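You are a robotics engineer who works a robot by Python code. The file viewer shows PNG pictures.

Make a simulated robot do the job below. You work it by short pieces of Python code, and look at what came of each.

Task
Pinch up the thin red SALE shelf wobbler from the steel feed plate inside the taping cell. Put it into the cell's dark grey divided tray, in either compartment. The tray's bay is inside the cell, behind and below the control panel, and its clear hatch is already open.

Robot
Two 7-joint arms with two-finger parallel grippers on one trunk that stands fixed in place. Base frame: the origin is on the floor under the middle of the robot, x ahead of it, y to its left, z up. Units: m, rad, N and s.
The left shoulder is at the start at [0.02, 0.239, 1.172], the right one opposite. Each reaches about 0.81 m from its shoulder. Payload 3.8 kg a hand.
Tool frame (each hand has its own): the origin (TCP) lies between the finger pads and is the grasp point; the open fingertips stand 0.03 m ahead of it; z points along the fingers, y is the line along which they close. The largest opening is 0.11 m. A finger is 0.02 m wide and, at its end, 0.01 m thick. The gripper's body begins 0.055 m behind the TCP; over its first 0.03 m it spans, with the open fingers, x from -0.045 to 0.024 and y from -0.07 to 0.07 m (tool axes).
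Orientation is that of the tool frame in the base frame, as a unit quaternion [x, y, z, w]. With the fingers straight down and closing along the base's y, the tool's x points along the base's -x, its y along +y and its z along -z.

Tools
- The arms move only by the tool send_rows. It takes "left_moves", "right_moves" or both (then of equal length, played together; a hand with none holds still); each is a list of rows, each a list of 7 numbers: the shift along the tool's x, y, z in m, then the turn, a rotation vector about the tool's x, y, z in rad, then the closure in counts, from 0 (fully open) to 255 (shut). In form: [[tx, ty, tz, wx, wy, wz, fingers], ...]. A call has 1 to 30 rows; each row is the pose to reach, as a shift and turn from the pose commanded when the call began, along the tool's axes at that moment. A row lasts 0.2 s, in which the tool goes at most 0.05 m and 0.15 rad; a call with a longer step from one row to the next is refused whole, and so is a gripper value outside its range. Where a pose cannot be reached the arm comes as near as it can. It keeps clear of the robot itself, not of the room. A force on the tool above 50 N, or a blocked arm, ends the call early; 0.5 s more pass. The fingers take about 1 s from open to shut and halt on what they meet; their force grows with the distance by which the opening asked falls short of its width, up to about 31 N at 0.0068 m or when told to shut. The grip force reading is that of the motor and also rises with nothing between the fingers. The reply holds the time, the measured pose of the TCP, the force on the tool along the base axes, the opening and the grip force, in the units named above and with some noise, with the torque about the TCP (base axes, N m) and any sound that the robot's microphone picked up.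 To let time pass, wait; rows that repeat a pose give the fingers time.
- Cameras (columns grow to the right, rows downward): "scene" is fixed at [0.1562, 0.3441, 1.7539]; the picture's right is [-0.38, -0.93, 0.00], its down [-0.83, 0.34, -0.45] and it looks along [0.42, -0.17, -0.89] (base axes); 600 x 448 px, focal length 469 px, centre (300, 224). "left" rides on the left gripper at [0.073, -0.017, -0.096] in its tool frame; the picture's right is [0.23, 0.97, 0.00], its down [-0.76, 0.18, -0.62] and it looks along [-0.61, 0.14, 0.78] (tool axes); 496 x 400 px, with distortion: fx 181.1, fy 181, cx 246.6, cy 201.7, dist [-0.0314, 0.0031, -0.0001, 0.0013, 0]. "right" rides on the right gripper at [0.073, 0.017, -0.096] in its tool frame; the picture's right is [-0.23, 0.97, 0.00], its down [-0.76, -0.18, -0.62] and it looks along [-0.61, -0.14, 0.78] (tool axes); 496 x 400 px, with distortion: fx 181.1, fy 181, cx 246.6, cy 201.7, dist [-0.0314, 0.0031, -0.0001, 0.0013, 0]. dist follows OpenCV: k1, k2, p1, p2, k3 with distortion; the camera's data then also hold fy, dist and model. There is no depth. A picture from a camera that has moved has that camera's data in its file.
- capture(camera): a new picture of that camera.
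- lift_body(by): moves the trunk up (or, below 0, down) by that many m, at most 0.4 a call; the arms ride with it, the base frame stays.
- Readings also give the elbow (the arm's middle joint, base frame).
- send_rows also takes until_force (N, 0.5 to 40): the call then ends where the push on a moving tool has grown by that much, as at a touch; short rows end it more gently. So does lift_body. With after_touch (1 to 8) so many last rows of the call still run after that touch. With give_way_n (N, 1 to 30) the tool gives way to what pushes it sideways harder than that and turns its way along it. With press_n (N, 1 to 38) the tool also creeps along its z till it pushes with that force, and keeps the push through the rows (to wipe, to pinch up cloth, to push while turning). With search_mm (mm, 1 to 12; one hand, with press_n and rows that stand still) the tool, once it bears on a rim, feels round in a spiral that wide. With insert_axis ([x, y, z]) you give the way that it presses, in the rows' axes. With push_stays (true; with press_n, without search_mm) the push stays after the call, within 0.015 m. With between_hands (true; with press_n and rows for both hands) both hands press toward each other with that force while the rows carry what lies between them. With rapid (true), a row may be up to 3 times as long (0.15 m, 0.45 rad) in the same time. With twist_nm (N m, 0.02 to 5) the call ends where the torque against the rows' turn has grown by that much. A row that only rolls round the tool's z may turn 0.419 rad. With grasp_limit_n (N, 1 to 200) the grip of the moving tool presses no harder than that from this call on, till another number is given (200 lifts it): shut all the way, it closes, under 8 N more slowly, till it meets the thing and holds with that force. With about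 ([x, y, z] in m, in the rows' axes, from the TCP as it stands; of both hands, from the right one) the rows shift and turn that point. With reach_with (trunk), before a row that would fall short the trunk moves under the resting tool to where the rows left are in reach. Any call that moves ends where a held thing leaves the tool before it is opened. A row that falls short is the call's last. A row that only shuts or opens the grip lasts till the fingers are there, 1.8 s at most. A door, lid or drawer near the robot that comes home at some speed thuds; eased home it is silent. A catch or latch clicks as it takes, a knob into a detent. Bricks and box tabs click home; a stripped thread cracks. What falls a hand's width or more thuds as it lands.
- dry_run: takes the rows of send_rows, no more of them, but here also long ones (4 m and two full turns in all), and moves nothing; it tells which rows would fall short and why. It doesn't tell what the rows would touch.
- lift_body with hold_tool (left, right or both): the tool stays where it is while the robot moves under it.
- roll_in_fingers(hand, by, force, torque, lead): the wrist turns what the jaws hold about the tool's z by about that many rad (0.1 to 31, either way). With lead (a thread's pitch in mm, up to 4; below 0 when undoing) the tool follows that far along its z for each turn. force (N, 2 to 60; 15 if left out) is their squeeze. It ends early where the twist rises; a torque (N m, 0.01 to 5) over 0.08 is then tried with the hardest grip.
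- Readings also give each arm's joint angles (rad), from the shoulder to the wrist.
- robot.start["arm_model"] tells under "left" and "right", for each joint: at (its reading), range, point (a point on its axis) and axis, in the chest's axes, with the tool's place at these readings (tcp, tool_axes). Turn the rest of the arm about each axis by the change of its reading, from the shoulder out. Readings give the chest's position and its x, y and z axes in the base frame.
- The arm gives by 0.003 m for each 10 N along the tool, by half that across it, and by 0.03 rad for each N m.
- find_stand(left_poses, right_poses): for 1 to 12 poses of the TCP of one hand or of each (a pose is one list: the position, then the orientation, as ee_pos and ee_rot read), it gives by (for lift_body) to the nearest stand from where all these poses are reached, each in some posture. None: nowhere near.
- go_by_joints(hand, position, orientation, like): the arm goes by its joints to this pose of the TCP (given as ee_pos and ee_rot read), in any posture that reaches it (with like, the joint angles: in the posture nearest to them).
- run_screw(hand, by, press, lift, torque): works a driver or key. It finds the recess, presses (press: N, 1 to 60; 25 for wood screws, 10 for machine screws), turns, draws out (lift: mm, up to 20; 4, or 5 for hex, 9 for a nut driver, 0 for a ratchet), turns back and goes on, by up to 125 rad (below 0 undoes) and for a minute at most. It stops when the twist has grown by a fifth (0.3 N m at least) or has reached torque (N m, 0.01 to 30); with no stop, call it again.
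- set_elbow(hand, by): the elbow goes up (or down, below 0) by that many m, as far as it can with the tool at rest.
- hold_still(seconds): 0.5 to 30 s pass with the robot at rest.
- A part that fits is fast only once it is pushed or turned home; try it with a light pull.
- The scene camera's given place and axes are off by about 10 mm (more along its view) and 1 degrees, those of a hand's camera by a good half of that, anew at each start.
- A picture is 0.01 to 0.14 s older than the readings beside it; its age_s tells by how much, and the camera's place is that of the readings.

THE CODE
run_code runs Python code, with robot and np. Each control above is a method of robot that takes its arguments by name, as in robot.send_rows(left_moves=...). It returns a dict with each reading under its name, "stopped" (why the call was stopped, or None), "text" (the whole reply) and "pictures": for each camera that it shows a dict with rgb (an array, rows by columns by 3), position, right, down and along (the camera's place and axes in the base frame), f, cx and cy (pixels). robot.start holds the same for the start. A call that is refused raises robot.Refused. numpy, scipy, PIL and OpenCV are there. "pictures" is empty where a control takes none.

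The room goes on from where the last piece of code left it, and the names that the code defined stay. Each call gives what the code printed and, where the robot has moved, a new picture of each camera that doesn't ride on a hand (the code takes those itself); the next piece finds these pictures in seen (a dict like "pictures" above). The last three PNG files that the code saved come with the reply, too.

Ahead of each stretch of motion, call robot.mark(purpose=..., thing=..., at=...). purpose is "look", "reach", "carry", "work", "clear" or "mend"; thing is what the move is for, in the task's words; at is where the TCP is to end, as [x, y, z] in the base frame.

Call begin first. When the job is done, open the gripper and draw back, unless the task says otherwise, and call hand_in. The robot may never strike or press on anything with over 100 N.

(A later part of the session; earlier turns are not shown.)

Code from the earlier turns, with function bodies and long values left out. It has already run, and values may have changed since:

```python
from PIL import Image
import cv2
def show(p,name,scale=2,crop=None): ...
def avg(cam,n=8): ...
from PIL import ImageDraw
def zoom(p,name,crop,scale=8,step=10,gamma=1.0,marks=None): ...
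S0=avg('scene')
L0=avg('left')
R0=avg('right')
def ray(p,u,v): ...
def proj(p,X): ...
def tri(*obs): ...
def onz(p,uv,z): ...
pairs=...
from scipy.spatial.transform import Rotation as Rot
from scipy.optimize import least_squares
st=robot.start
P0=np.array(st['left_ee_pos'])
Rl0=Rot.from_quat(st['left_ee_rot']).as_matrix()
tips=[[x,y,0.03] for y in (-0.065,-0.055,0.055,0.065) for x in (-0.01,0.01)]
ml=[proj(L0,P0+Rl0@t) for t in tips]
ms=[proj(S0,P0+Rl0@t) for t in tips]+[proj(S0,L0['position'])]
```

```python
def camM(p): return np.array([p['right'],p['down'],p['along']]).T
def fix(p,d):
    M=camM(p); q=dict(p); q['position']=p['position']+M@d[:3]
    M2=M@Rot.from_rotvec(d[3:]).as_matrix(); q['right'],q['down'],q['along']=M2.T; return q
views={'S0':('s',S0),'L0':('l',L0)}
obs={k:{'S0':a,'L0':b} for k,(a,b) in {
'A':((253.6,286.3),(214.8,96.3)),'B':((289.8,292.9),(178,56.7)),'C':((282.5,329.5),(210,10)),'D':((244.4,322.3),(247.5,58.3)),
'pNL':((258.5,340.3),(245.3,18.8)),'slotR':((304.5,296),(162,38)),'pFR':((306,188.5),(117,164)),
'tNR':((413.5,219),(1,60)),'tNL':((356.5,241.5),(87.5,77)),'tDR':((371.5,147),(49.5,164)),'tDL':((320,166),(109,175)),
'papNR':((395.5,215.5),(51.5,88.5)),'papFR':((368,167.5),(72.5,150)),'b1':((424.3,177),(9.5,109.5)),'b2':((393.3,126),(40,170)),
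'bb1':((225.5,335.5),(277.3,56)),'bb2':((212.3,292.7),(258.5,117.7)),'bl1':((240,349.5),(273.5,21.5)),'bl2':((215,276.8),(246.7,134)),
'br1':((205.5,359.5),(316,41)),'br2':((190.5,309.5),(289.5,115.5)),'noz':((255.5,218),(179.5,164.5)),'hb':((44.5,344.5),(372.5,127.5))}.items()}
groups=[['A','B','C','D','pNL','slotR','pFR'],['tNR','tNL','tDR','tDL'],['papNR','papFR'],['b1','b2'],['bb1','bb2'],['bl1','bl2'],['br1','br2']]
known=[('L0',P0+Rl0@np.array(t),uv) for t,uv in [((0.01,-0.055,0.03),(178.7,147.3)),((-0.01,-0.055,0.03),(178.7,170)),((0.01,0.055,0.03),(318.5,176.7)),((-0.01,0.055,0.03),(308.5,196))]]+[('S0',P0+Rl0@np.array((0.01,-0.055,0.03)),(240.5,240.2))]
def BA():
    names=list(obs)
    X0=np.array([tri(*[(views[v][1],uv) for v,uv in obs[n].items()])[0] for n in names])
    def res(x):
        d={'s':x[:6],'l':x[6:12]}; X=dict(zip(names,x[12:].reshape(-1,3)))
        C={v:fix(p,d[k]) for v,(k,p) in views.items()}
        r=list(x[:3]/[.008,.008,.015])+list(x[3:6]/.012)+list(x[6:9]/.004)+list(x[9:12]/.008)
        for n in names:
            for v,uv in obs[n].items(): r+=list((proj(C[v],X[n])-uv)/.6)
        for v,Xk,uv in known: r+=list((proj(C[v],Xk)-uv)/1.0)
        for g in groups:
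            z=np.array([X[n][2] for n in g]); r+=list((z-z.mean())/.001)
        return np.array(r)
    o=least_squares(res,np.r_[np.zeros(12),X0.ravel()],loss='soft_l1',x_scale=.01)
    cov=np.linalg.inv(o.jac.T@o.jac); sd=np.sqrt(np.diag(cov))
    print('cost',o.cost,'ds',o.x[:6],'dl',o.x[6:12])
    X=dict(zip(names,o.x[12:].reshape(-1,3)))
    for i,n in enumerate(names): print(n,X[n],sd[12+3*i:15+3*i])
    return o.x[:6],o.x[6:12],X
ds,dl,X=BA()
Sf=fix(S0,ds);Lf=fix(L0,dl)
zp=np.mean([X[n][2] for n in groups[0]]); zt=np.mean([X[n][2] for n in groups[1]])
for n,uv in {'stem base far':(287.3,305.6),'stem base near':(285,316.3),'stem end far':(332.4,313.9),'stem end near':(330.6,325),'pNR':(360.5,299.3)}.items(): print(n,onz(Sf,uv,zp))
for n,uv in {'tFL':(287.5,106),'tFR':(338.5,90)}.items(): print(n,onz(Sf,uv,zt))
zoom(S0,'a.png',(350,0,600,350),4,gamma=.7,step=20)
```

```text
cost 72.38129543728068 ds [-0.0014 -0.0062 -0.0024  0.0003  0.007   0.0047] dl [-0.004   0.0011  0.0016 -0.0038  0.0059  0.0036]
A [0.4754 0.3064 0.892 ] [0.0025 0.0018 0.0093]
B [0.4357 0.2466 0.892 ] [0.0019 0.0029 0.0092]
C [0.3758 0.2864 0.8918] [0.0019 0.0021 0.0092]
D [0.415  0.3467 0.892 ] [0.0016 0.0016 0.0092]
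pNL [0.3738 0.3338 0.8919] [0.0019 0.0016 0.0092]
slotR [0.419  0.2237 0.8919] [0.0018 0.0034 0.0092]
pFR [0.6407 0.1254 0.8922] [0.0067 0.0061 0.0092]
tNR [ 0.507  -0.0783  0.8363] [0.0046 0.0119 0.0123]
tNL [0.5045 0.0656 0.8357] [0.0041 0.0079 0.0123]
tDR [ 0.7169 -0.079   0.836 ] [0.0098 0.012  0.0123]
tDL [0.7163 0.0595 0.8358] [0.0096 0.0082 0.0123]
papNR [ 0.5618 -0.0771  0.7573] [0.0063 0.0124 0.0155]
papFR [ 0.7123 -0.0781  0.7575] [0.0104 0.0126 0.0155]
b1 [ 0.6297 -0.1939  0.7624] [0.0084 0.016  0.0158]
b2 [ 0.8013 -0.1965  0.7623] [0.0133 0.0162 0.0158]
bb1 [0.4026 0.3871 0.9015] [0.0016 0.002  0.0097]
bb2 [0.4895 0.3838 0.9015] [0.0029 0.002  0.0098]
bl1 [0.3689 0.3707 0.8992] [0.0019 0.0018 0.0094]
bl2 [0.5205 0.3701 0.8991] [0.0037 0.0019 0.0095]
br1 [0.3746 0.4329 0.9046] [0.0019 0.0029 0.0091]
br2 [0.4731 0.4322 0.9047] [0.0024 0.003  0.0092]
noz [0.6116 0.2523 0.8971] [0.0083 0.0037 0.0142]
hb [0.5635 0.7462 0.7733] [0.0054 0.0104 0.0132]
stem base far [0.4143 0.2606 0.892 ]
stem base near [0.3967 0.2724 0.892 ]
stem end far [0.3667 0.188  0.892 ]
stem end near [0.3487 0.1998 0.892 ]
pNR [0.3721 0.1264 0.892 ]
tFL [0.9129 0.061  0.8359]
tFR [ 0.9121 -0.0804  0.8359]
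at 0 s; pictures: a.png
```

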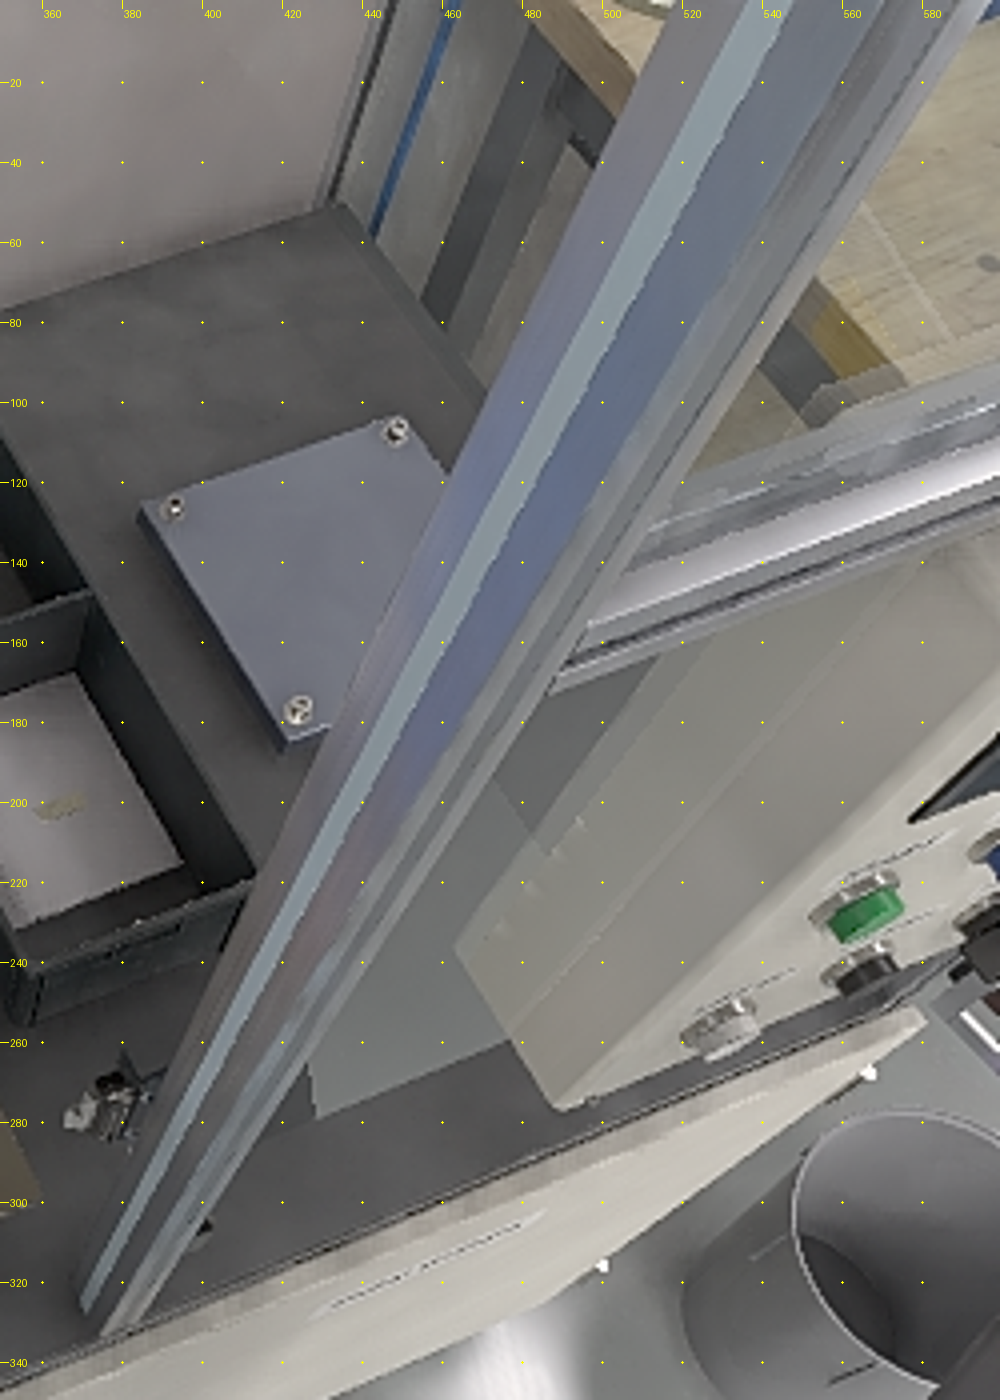

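```python
obs.pop('hb')
ds,dl,X=BA()
Sf=fix(S0,ds);Lf=fix(L0,dl)
zp=np.mean([X[n][2] for n in groups[0]]); zt=np.mean([X[n][2] for n in groups[1]]); zf=X['papNR'][2]-.006
for n,uv in {'post1':(368.5,322),'post2':(375,334),'post3':(384,330),'backpost':(267,111),'backpost2':(276,110),'line1':(279,111),'line2':(345,242),'front':(310,364),'traybase':(355,256),'clamp':(377,280),'pane':(429,279),'corner':(581,254),'backcorner':(434,50)}.items(): print(n,onz(Sf,uv,zf))
q=dict(S0); q['rgb']=np.clip((S0['rgb'].astype(float)-20)*2.0,0,255).astype(np.uint8)
zoom(q,'a.png',(200,0,500,380),3.6,step=20)
q=dict(L0); q['rgb']=np.clip((L0['rgb'].astype(float)-10)*1.7,0,255).astype(np.uint8)
zoom(q,'b.png',(0,0,250,350),3.6,step=20)
zoom(R0,'c.png',(240,0,496,280),4.5,step=20,gamma=.8)
```

```text
cost 9.408839704838268 ds [ 0.0001 -0.0037  0.0013  0.0031  0.0054  0.0082] dl [-0.0036  0.0015  0.0016 -0.002   0.0041  0.0025]
A [0.4746 0.3063 0.8956] [0.0023 0.0017 0.009 ]
B [0.4352 0.2471 0.8957] [0.0018 0.0028 0.009 ]
C [0.3759 0.2866 0.8954] [0.0018 0.002  0.009 ]
D [0.4148 0.3463 0.8957] [0.0015 0.0015 0.009 ]
pNL [0.374  0.3336 0.8955] [0.0018 0.0015 0.009 ]
slotR [0.4187 0.2244 0.8955] [0.0017 0.0033 0.009 ]
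pFR [0.6384 0.1265 0.8958] [0.0065 0.0059 0.009 ]
tNR [ 0.5057 -0.0757  0.84  ] [0.0044 0.0117 0.0119]
tNL [0.5034 0.0672 0.8394] [0.0039 0.0077 0.0119]
tDR [ 0.7142 -0.0767  0.8396] [0.0096 0.0118 0.0119]
tDL [0.7138 0.0608 0.8394] [0.0093 0.0081 0.0119]
papNR [ 0.5598 -0.0739  0.7625] [0.006  0.0122 0.0149]
papFR [ 0.7092 -0.0753  0.7626] [0.01   0.0123 0.0149]
b1 [ 0.6271 -0.1901  0.7673] [0.0081 0.0157 0.0151]
b2 [ 0.7975 -0.1931  0.7672] [0.0128 0.0159 0.0152]
bb1 [0.4025 0.3862 0.906 ] [0.0015 0.0019 0.0094]
bb2 [0.4884 0.3829 0.906 ] [0.0028 0.0019 0.0095]
bl1 [0.3692 0.3701 0.9031] [0.0018 0.0017 0.0092]
bl2 [0.5193 0.3694 0.903 ] [0.0035 0.0018 0.0093]
br1 [0.3749 0.4316 0.9086] [0.0018 0.0028 0.0089]
br2 [0.4724 0.4308 0.9087] [0.0023 0.0029 0.009 ]
noz [0.612  0.2517 0.8965] [0.0082 0.0036 0.014 ]
post1 [0.3538 0.0998 0.7565]
post2 [0.3251 0.0987 0.7565]
post3 [0.3254 0.077  0.7565]
backpost [0.9832 0.0939 0.7565]
backpost2 [0.977  0.07   0.7565]
line1 [0.9706 0.0638 0.7565]
line2 [0.5455 0.0655 0.7565]
front [0.3214 0.2512 0.7565]
traybase [0.5044 0.0594 0.7565]
clamp [0.4324 0.0392 0.7565]
pane [ 0.3893 -0.07    0.7565]
corner [ 0.3072 -0.4253  0.7565]
backcorner [ 1.0088 -0.4423  0.7565]
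at 0 s; pictures: a.png, b.png, c.png
```

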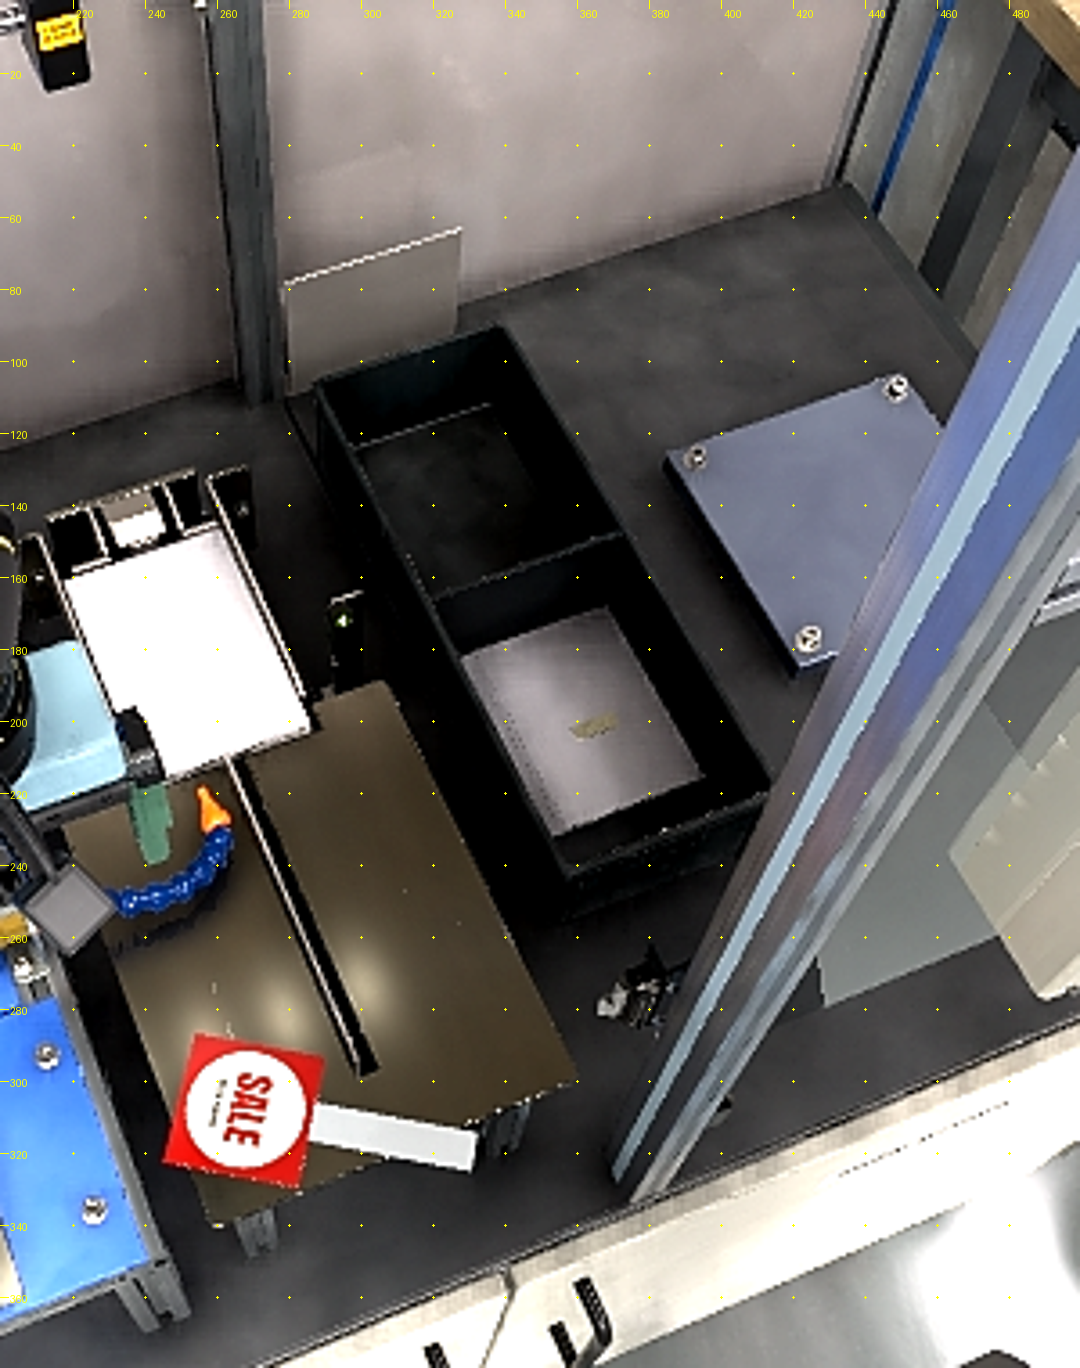

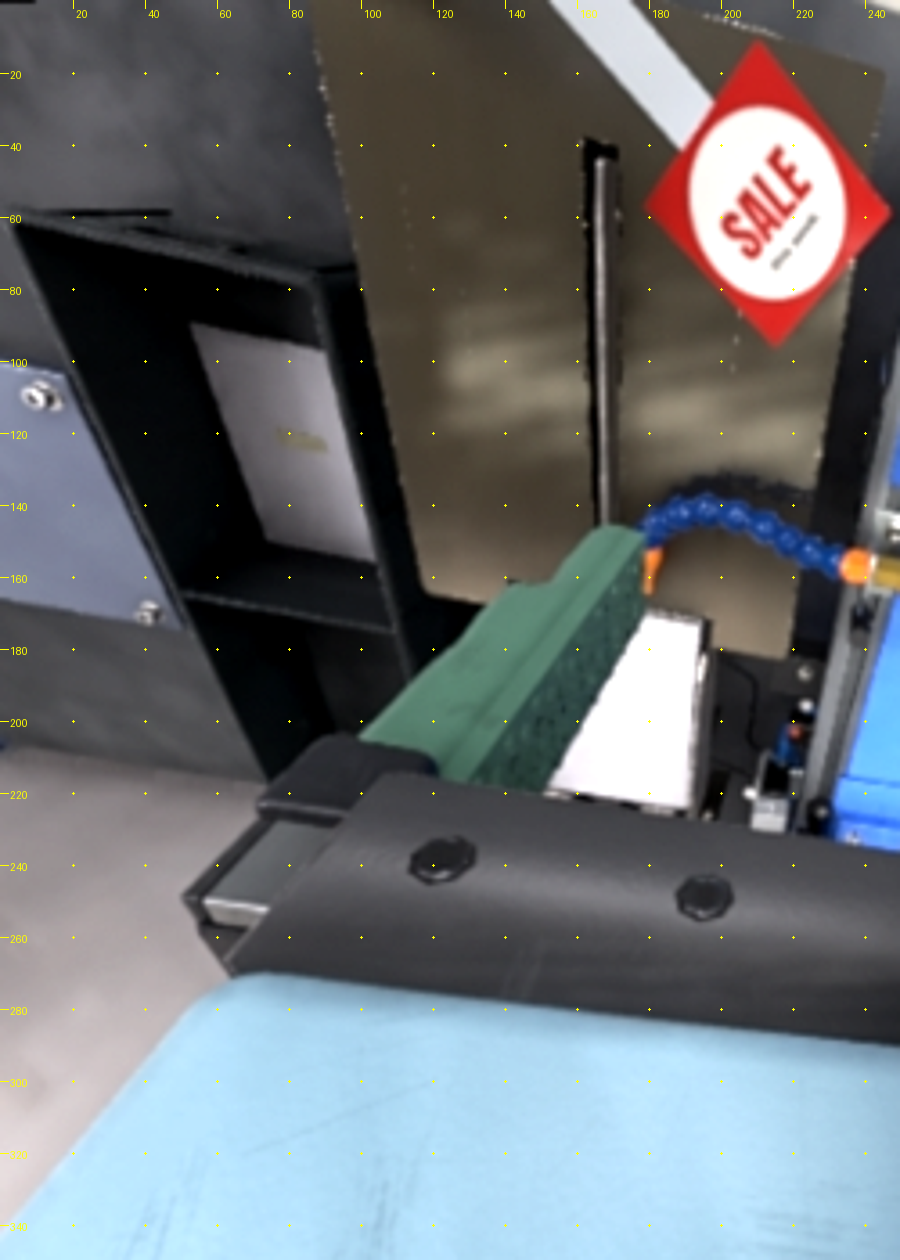

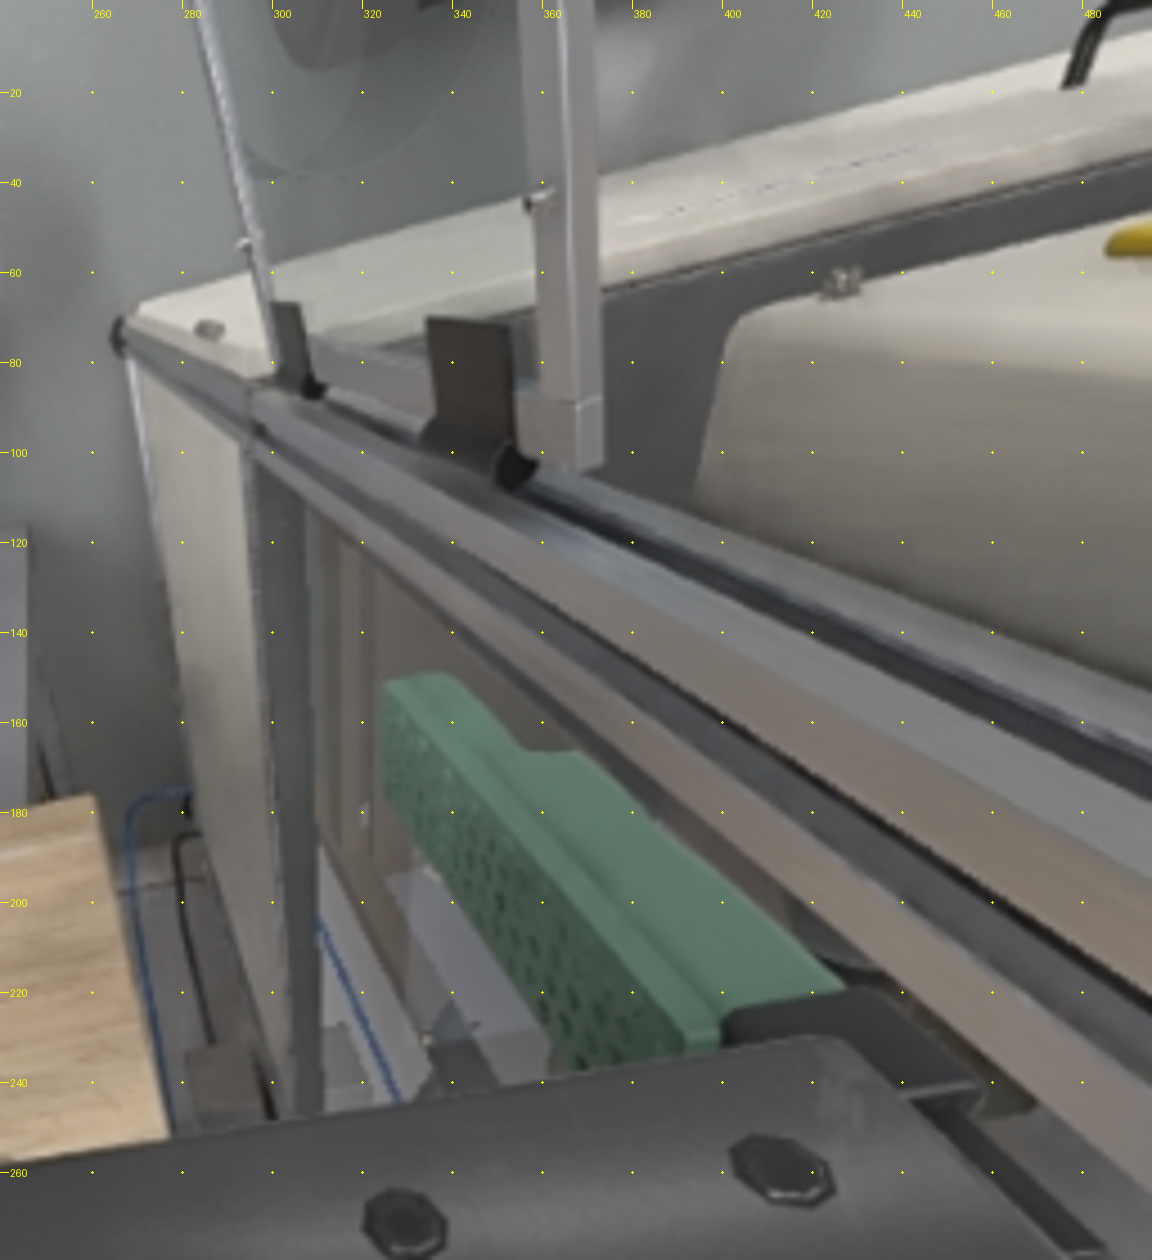

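```python
mk=[]
for z in np.arange(0.75,1.2,0.04):
    Pz=onz(Sf,(377,277),z); uv=proj(Lf,Pz); mk.append(uv); print(round(z,2),Pz,uv, onz(Sf,(365,280),z), onz(Sf,(380,262),z),proj(Lf,onz(Sf,(380,262),z)),onz(Sf,(391,267),z))
pm=[proj(Sf,(x,y,z)) for z in np.arange(.76,1.5,.1) for x,y in ((.354,.1),(.325,.1),(.325,.07))]
zoom(S0,'a.png',(340,240,420,340),12,gamma=.55)
zoom(S0,'b.png',(300,0,600,380),3,gamma=.7,marks=pm,step=20)
zoom(L0,'c.png',(0,0,120,80),10,gamma=.6,marks=mk)
```

```text
0.75 [0.4406 0.034  0.75  ] [91.3244 33.1435] [0.4447 0.0624 0.75  ] [0.4708 0.0109 0.75  ] [83.3245 49.0035] [ 0.45   -0.0068  0.75  ]
0.79 [0.4295 0.0463 0.79  ] [82.0486 24.5418] [0.4333 0.0735 0.79  ] [0.4584 0.0241 0.79  ] [73.9216 41.8136] [0.4385 0.0071 0.79  ]
0.83 [0.4183 0.0586 0.83  ] [70.4078 13.7407] [0.422  0.0847 0.83  ] [0.446  0.0373 0.83  ] [62.2016 32.848 ] [0.4269 0.021  0.83  ]
0.87 [0.4071 0.0708 0.87  ] [55.324  -0.2705] [0.4106 0.0958 0.87  ] [0.4337 0.0505 0.87  ] [47.158  21.3295] [0.4153 0.035  0.87  ]
0.91 [0.3959 0.0831 0.91  ] [ 34.8648 -19.3156] [0.3993 0.107  0.91  ] [0.4213 0.0637 0.91  ] [27.0447  5.9002] [0.4038 0.0489 0.91  ]
0.95 [0.3847 0.0954 0.95  ] [  4.966  -47.2696] [0.3879 0.1181 0.95  ] [0.4089 0.0769 0.95  ] [ -1.6046 -16.1659] [0.3922 0.0628 0.95  ]
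0.99 [0.3735 0.1077 0.99  ] [-45.8364 -95.201 ] [0.3766 0.1293 0.99  ] [0.3965 0.0901 0.99  ] [-47.5739 -51.8863] [0.3807 0.0767 0.99  ]
1.03 [0.3623 0.12   1.03  ] [-174.0427 -218.0864] [0.3652 0.1405 1.03  ] [0.3841 0.1033 1.03  ] [-146.5023 -130.1494] [0.3691 0.0906 1.03  ]
1.07 [0.3511 0.1323 1.07  ] [-1181.5276 -1190.7959] [0.3539 0.1516 1.07  ] [0.3717 0.1165 1.07  ] [-653.4773 -538.4777] [0.3575 0.1045 1.07  ]
1.11 [0.34   0.1446 1.11  ] [-249205.5428 -235887.1046] [0.3425 0.1628 1.11  ] [0.3593 0.1297 1.11  ] [-30734.9733 -24388.8364] [0.346  0.1184 1.11  ]
1.15 [0.3288 0.1569 1.15  ] [73527.9197 67395.7556] [0.3312 0.1739 1.15  ] [0.3469 0.1429 1.15  ] [2124825.1336 1623042.2416] [0.3344 0.1323 1.15  ]
1.19 [0.3176 0.1691 1.19  ] [777.1093 667.1481] [0.3198 0.1851 1.19  ] [0.3345 0.1562 1.19  ] [1185.4804  882.6162] [0.3228 0.1462 1.19  ]
at 0 s; pictures: a.png, b.png, c.png
```

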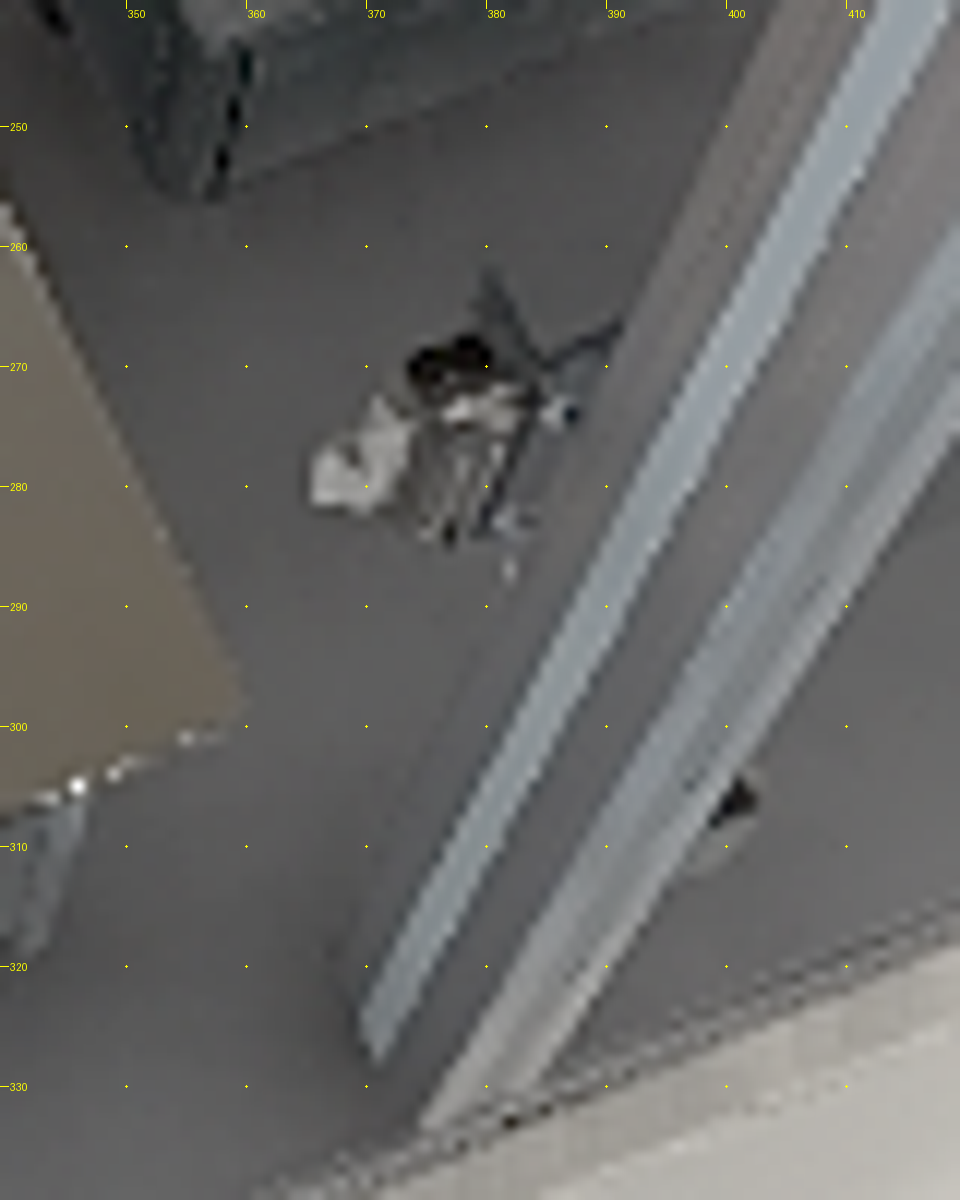

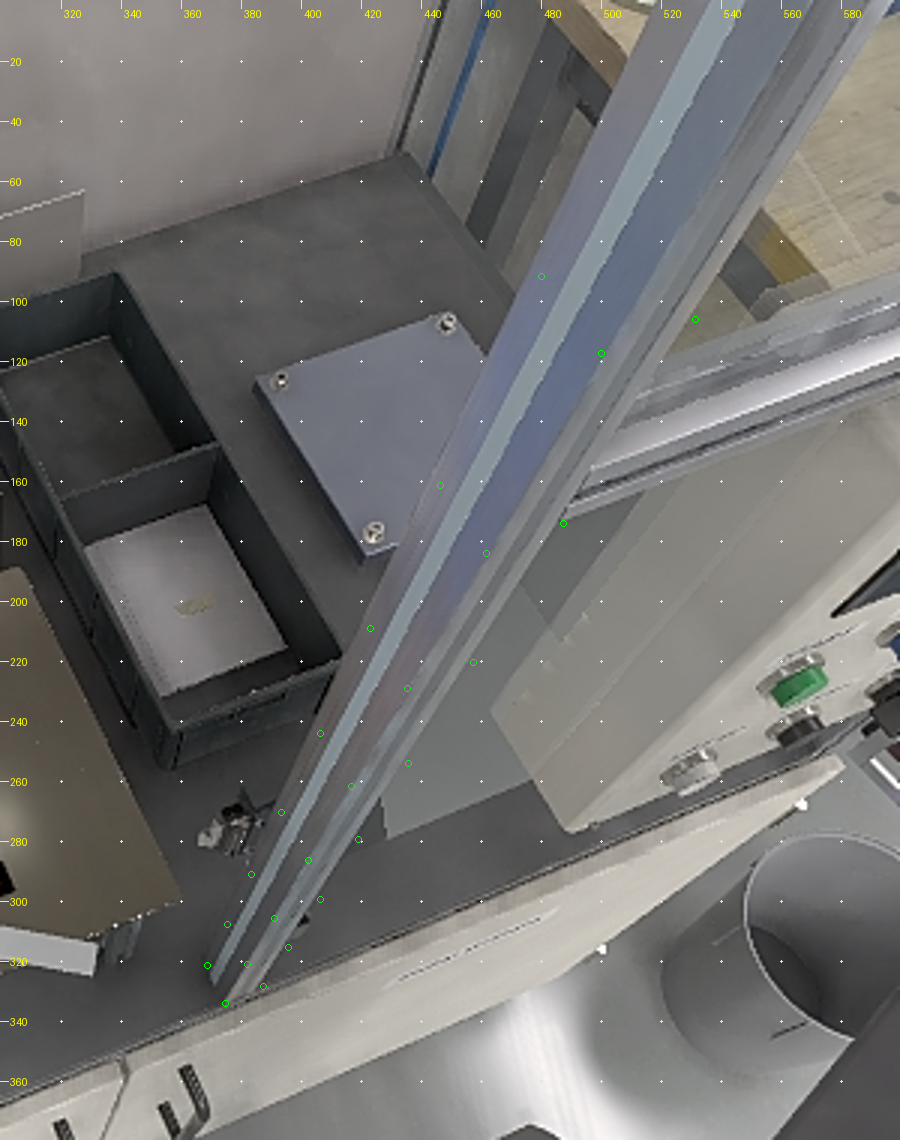

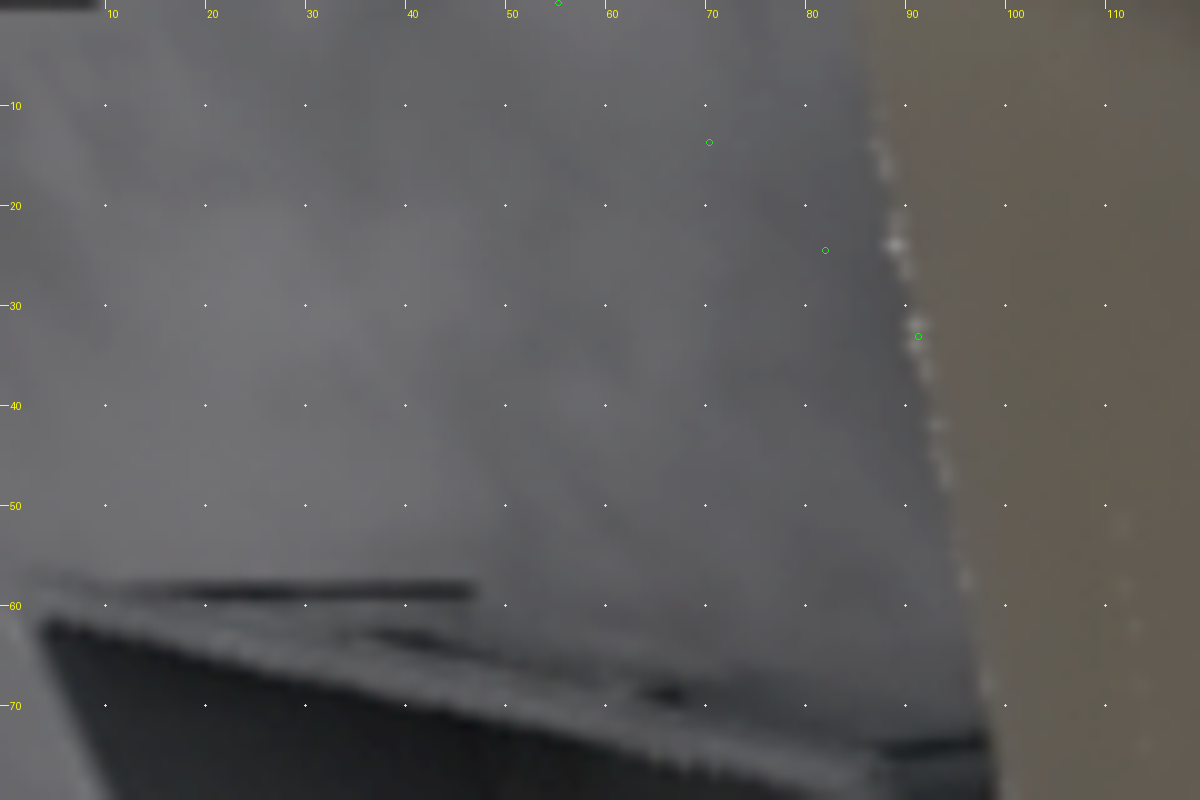

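```python
def ontool(p,uv,axis,val):
    o,d=ray(p,*uv); o=Rl0.T@(o-P0); d=Rl0.T@d; return o+d*(val-o[axis])/d[axis]
for n,uv in {'blue br':(234,215),'blue mid':(231,205),'blue top':(224,181),'carrier':(245,214),'carrier top':(237,196)}.items(): print(n,ontool(Sf,uv,0,0.024),ontool(Sf,uv,2,-0.065),ontool(Sf,uv,2,-0.1))
for n,uv in {'cam l':(205,251),'cam r':(231,251),'cam n':(218,265),'cam f':(219,239)}.items(): print(n,ontool(Sf,uv,2,-0.115))
for n,uv in {'blk l':(62,270),'blk r':(433,306),'blk l2':(108,214),'blk r2':(398,258),'blue l':(0,343),'blue r':(495,385)}.items(): print(n,ontool(Lf,uv,0,0.024),ontool(Lf,uv,2,-0.055))
zoom(S0,'a.png',(110,120,270,290),7,gamma=.7)
def rows_to(Pc,Rc,poses):
    return [list(map(float,np.r_[Rc.T@(np.array(P)-Pc),Rot.from_matrix(Rc.T@R).as_rotvec(),g])) for P,R,g in poses]
Rdown=np.diag([-1.,1,-1])
def Rz(a): return Rot.from_euler('z',a,degrees=True).as_matrix()
for yaw,P in ((56.6,(0.398,0.255,0.926)),(-123.4,(0.42,0.29,0.926))):
    d=robot.dry_run(left_moves=rows_to(P0,Rl0,[(P,Rz(yaw)@Rdown,100)])); print({k:v for k,v in d.items()})
```

```text
blue br [ 0.024  -0.0536 -0.0771] [ 0.0173 -0.0543 -0.065 ] [ 0.0367 -0.0522 -0.1   ]
blue mid [ 0.024  -0.0531 -0.1043] [ 0.0012 -0.0556 -0.065 ] [ 0.0215 -0.0533 -0.1   ]
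blue top [ 0.024  -0.0522 -0.1614] [-0.039  -0.0589 -0.065 ] [-0.0162 -0.0565 -0.1   ]
carrier [ 0.024  -0.0681 -0.0695] [ 0.0215 -0.0685 -0.065 ] [ 0.0406 -0.0655 -0.1   ]
carrier top [ 0.024  -0.063  -0.1202] [-0.0091 -0.0678 -0.065 ] [ 0.0119 -0.0648 -0.1   ]
cam l [ 0.0775 -0.0041 -0.115 ]
cam r [ 0.0892 -0.0323 -0.115 ]
cam n [ 0.1002 -0.0127 -0.115 ]
cam f [ 0.0689 -0.0242 -0.115 ]
blk l [ 0.024  -0.0516 -0.0748] [-0.018  -0.0815 -0.055 ]
blk r [ 0.024   0.0526 -0.0737] [-0.0136  0.1122 -0.055 ]
blk l2 [ 0.024 -0.052 -0.056] [ 0.0228 -0.0528 -0.055 ]
blk r2 [ 0.024   0.0528 -0.0557] [ 0.0232  0.054  -0.055 ]
blue l [ 0.024  -0.0518 -0.0886] [-0.1761 -0.1948 -0.055 ]
blue r [ 0.024   0.054  -0.0921] [-0.3805  0.7065 -0.055 ]
{'stopped': None, 'text': 'every row is in reach', 'every row is in reach': '', 'pictures': {}}
{'stopped': None, 'text': 'every row is in reach', 'every row is in reach': '', 'pictures': {}}
at 0 s; pictures: scene, a.png
```

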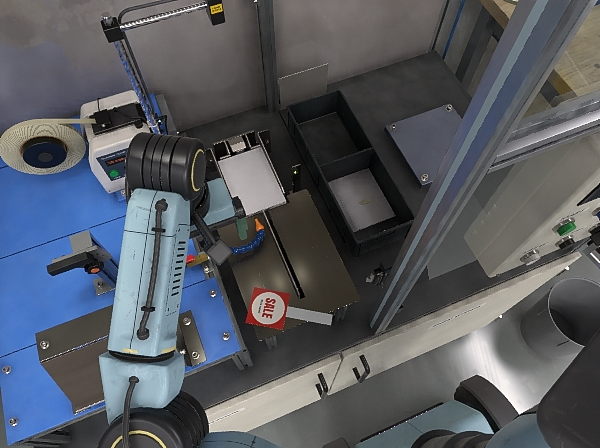

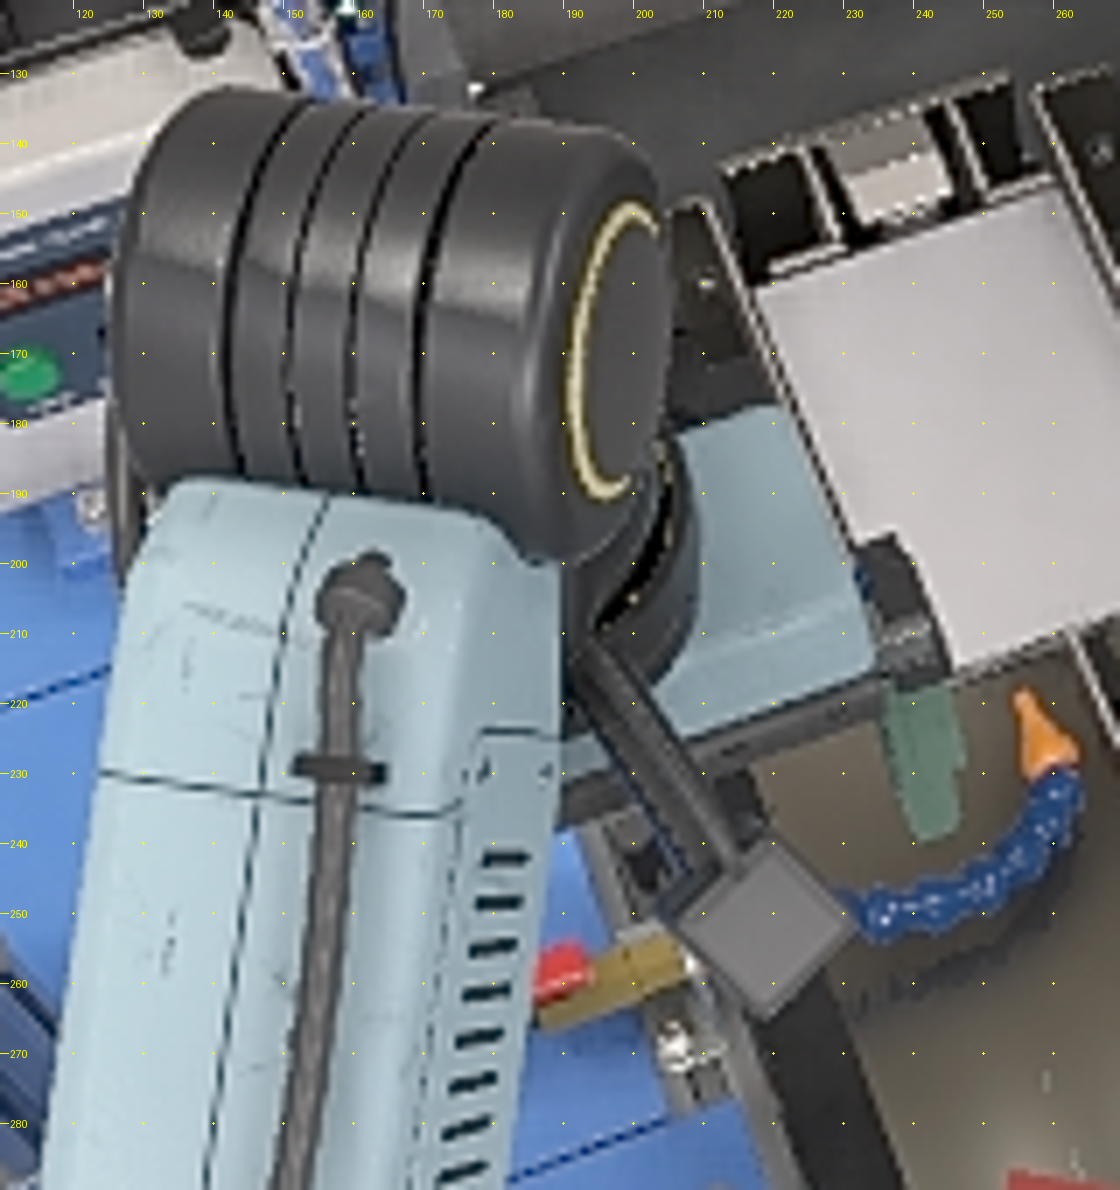

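```python
from scipy.optimize import minimize
AM=st['arm_model']['left']; Q0=np.array(AM['at']); PT=np.array(AM['point']); AX=np.array(AM['axis']); AX/=np.linalg.norm(AX,axis=1)[:,None]; RG=np.array(AM['range'])
TCP0=np.array(AM['tcp']); TA0=np.array(AM['tool_axes']).T
CH=np.array([0.0005,0.0003,1.172])
def rod(a,t):
    K=np.array([[0,-a[2],a[1]],[a[2],0,-a[0]],[-a[1],a[0],0]]); return np.eye(3)+np.sin(t)*K+(1-np.cos(t))*K@K
def FK(q,h=0):
    R=np.eye(3);t=CH+[0,0,h];pts=[];axs=[]
    for i in range(7):
        pts.append(R@PT[i]+t);axs.append(R@AX[i])
        Ri=rod(AX[i],q[i]-Q0[i]); t=t+R@(PT[i]-Ri@PT[i]); R=R@Ri
    return R@TCP0+t,R@TA0,np.array(pts),np.array(axs)
def sdbox(P,b):
    b=np.array(b);c=(b[:,0]+b[:,1])/2;h=(b[:,1]-b[:,0])/2;d=np.abs(P-c)-h
    return np.linalg.norm(np.maximum(d,0),axis=-1)+np.minimum(d.max(-1),0)
OB={'post':[(.323,.367),(.058,.102),(.7,2)],'fit':[(.36,.40),(.06,.137),(.94,1.03)],'plate':[(.372,.64),(.125,.335),(.885,.896)],
'wL':[(.504,.91),(.058,.066),(.7,.84)],'wR':[(.504,.91),(-.08,-.073),(.7,.84)],'wN':[(.503,.51),(-.08,.066),(.7,.84)],'wD':[(.711,.717),(-.08,.066),(.7,.84)],
'mag':[(.61,.8),(.16,.30),(.7,.93)],'sens':[(.64,.68),(.12,.16),(.7,.95)],'hous':[(.37,.5),(.45,.65),(.9,1.06)],'blue':[(.36,.95),(.36,.9),(.7,.91)],'hose':[(.53,.62),(.24,.46),(.89,.95)]}
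def grid(xs,ys,zs): return np.array([(x,y,z) for x in xs for y in ys for z in zs])
BODY=grid(np.linspace(-.045,.024,5),np.linspace(-.054,.054,11),np.linspace(-.055,-.105,5))
def spheres(q,h):
    P,R,pt,ax=FK(q,h); W=pt[5]
    S=[(W+ax[4]*s,.043) for s in np.linspace(0,.27,14)]+[(pt[3]+ax[3]*s,.052) for s in (-.015,.015)]+[(pt[1]-ax[2]*s,.05) for s in np.linspace(0,.3,10)]+[(W+ax[5]*s,.038) for s in(-.015,.015)]+[(P+R@[0,0,z],.037) for z in(-.12,-.14,-.16)]+[(P+R@[.082,-.019,-.107],.024)]
    C=np.array([s[0] for s in S]);r=np.array([s[1] for s in S])
    return np.r_[C,P+BODY@R.T],np.r_[r,np.zeros(len(BODY))],P,R
def clear(q,h):
    C,r,P,R=spheres(q,h); return {k:float((sdbox(C,b)-r).min()) for k,b in OB.items()}
def wob(s,sg):  # grasp s from the card centre toward the stem; sg=+1: tool x along the stem
    pts=[(-.036,-.036),(-.036,.036),(.036,.036),(.036,-.036),(.123,.011),(.123,-.011)]
    return np.array([(sg*(a-s),b,.03) for a,b in pts])
def IK(P,R,h,q0,w=1e-3):
    def f(q):
        p,r,_,_=FK(q,h); return np.r_[p-P,.3*Rot.from_matrix(r@R.T).as_rotvec(),w*(q-q0)]
    o=least_squares(f,np.clip(q0,RG[:,0]+1e-4,RG[:,1]-1e-4),bounds=(RG[:,0],RG[:,1])); return o.x,np.linalg.norm(o.fun[:6])
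def place_opt(s,sg,yaw,h,mp=.035,mo=.015):
    Wp=wob(s,sg)
    qq=Q0.copy();qq[6]+=np.radians(yaw)
    q0,_=IK(np.array([.56,.03,.88]),Rot.from_euler('x',-25,degrees=True).as_matrix()@Rz(yaw)@Rdown,h,qq)
    def wp(q):
        P,R,_,_=FK(q,h); return P+Wp@R.T
    def con(q):
        c=clear(q,h);w=wp(q)
        return np.r_[[v-(mp if k in('post','fit') else mo) for k,v in c.items()],w[:,0]-.52,.70-w[:,0],.048-w[:,1],w[:,1]+.063,w[:,2]-.767]*10
    o=minimize(lambda q:10*wp(q)[:4,2].mean()+5*wp(q)[:,2].mean(),q0,constraints={'type':'ineq','fun':con},bounds=[(a+.05,b-.05) for a,b in RG],method='SLSQP',options={'maxiter':120})
    P,R,pt,_=FK(o.x,h)
    print(s,sg,yaw,h,o.success,'P',P,'eul',Rot.from_matrix(R@Rdown).as_euler('zyx',degrees=True).round(0),'wz',(wp(o.x)[:,2]-.762).round(3),'elb',pt[3].round(3),'q',o.x.round(2),{k:round(v,3) for k,v in clear(o.x,h).items() if v<.05})
    return o.x
for s,sg,yaw in ((.05,1,0),(.01,-1,0)):
    for h in (0.05,0,-.05,-.1): place_opt(s,sg,yaw,h)
```

```text
0.05 1 0 0.05 True P [0.5886 0.0241 0.8162] eul [ -3.  -8. -20.] wz [0.051 0.027 0.016 0.04  0.012 0.019] elb [0.334 0.201 1.149] q [ 1.41 -0.06 -2.45  0.64  2.59 -0.68  0.29] {'post': 0.035, 'fit': 0.035, 'plate': 0.015, 'wL': 0.015, 'wN': 0.047, 'sens': 0.021}
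0.05 1 0 0 False P [-0.0116  0.5883  1.4129] eul [-177.  -15.  111.] wz [0.698 0.631 0.628 0.695 0.648 0.669] elb [0.234 0.442 1.307] q [-1.1   2.52 -2.52  2.46  2.81  1.96 -2.95] {}
0.05 1 0 -0.05 True P [0.5916 0.0231 0.8133] eul [ -1.  -3. -18.] wz [0.038 0.016 0.012 0.035 0.016 0.022] elb [0.342 0.204 1.124] q [ 1.65 -0.06 -2.52  0.77  2.73 -0.86  0.34] {'post': 0.038, 'fit': 0.035, 'plate': 0.018, 'wL': 0.015, 'sens': 0.015}
0.05 1 0 -0.1 True P [0.5931 0.0243 0.8116] eul [ -5.  -1. -18.] wz [0.036 0.014 0.011 0.033 0.014 0.021] elb [0.342 0.246 1.035] q [ 1.46  0.11 -1.66  0.79  1.81 -1.22  0.54] {'fit': 0.035, 'plate': 0.015, 'wL': 0.015, 'sens': 0.015}
0.01 -1 0 0.05 True P [0.5624 0.0198 0.8127] eul [  0.  -6. -14.] wz [0.026 0.008 0.016 0.034 0.031 0.037] elb [0.338 0.201 1.169] q [ 1.48 -0.06 -2.48  0.81  2.42 -0.65  0.55] {'post': 0.035, 'fit': 0.035, 'plate': 0.027, 'wL': 0.015, 'wN': 0.027, 'sens': 0.049}
0.01 -1 0 0 True P [0.565  0.0197 0.8099] eul [ -1.  -3. -13.] wz [0.025 0.008 0.012 0.028 0.021 0.026] elb [0.341 0.201 1.15 ] q [ 1.57 -0.06 -2.47  0.83  2.49 -0.79  0.52] {'post': 0.035, 'fit': 0.035, 'plate': 0.029, 'wL': 0.015, 'wN': 0.033, 'sens': 0.042}
0.01 -1 0 -0.05 False P [0.5662 0.0228 0.8119] eul [ -0.  -0. -18.] wz [0.032 0.01  0.011 0.032 0.019 0.025] elb [0.344 0.239 1.117] q [ 1.61  0.07 -2.22  0.92  2.32 -0.91  0.56] {'fit': 0.035, 'plate': 0.019, 'wL': 0.015, 'wN': 0.035, 'sens': 0.032}
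0.01 -1 0 -0.1 True P [0.566  0.022  0.8113] eul [ -0.  -0. -17.] wz [0.031 0.01  0.01  0.031 0.017 0.024] elb [0.341 0.268 1.039] q [ 1.48  0.18 -1.68  0.98  1.77 -1.21  0.75] {'fit': 0.035, 'plate': 0.021, 'wL': 0.015, 'wN': 0.035, 'sens': 0.033}
at 0 s; pictures: none, as the robot has not moved
```

```python
def smooth(t): return 3*t*t-2*t**3
def seg(Pa,Ra,ga,Pb,Rb,gb,n,f=smooth):
    w=Rot.from_matrix(Ra.T@Rb).as_rotvec();Pa=np.array(Pa);Pb=np.array(Pb)
    return [(Pa+(Pb-Pa)*f(i/n),Ra@Rot.from_rotvec(w*f(i/n)).as_matrix(),ga+(gb-ga)*f(i/n)) for i in range(1,n+1)]
def cnt(w): return 255*(1-w/.11)
def rep(r):
    print(r['text']); q=np.array(r['left_joint angles']);h=r['chest position'][2]-1.172
    print({k:round(v,3) for k,v in clear(q,h).items() if v<.08})
Pc,Rc=P0.copy(),Rl0.copy()
Pn=np.array([.399,.257,.972]);Rn=Rz(56.6)@Rdown; g=cnt(.04)
robot.mark(purpose='reach',thing='red SALE shelf wobbler',at=[.397,.254,.926])
r=robot.send_rows(left_moves=rows_to(Pc,Rc,seg(Pc,Rc,0,Pn,Rn,g,12)))
Pc,Rc=Pn,Rn; rep(r)
r1=r
S1=avg('scene');L1=avg('left')
zoom(L1,'a.png',(0,0,496,400),2.6,step=20,gamma=.8)
zoom(S1,'b.png',(200,180,420,380),6,gamma=.8)
```

```text
t: 2.9
left_ee_pos: [0.3984, 0.2568, 0.9726]
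left_ee_rot: [-0.475, 0.88, 0.0, -0.002]
left_contact_force: [-0.3, -0.8, 0.4]
left_torque: [0.01, -0.02, -0.03]
left_gripper_width: 0.041
left_grasp_force: 0.1
left_joint angles: [1.438, 1.0, -1.442, 2.023, 1.517, -1.618, 2.005]
left_elbow: [0.2166, 0.4979, 1.1497]
right_ee_pos: [0.3313, -0.5593, 1.1143]
right_ee_rot: [0.0, 1.0, -0.001, 0.0]
right_contact_force: [-0.6, 0.3, -1.2]
right_torque: [0.0, 0.0, 0.01]
right_gripper_width: 0.1099
right_grasp_force: 0.1
right_joint angles: [0.037, 1.655, 0.288, 1.648, 1.682, -1.887, 0.106]
right_elbow: [0.0468, -0.5591, 1.2088]
left joints allow a turn about the tool's z of: [4.887, -0.873]
trunk travel left (down, up): [-0.268, 0.302]
chest position: [0.0008, 0.0005, 1.1726]
chest axes: [[1.0, 0.0, 0.0], [0.0, 1.0, 0.0], [0.0, 0.0, 1.0]]
{'post': 0.052, 'fit': 0.04, 'hous': 0.078}
at 3 s; pictures: scene, a.png, b.png
```

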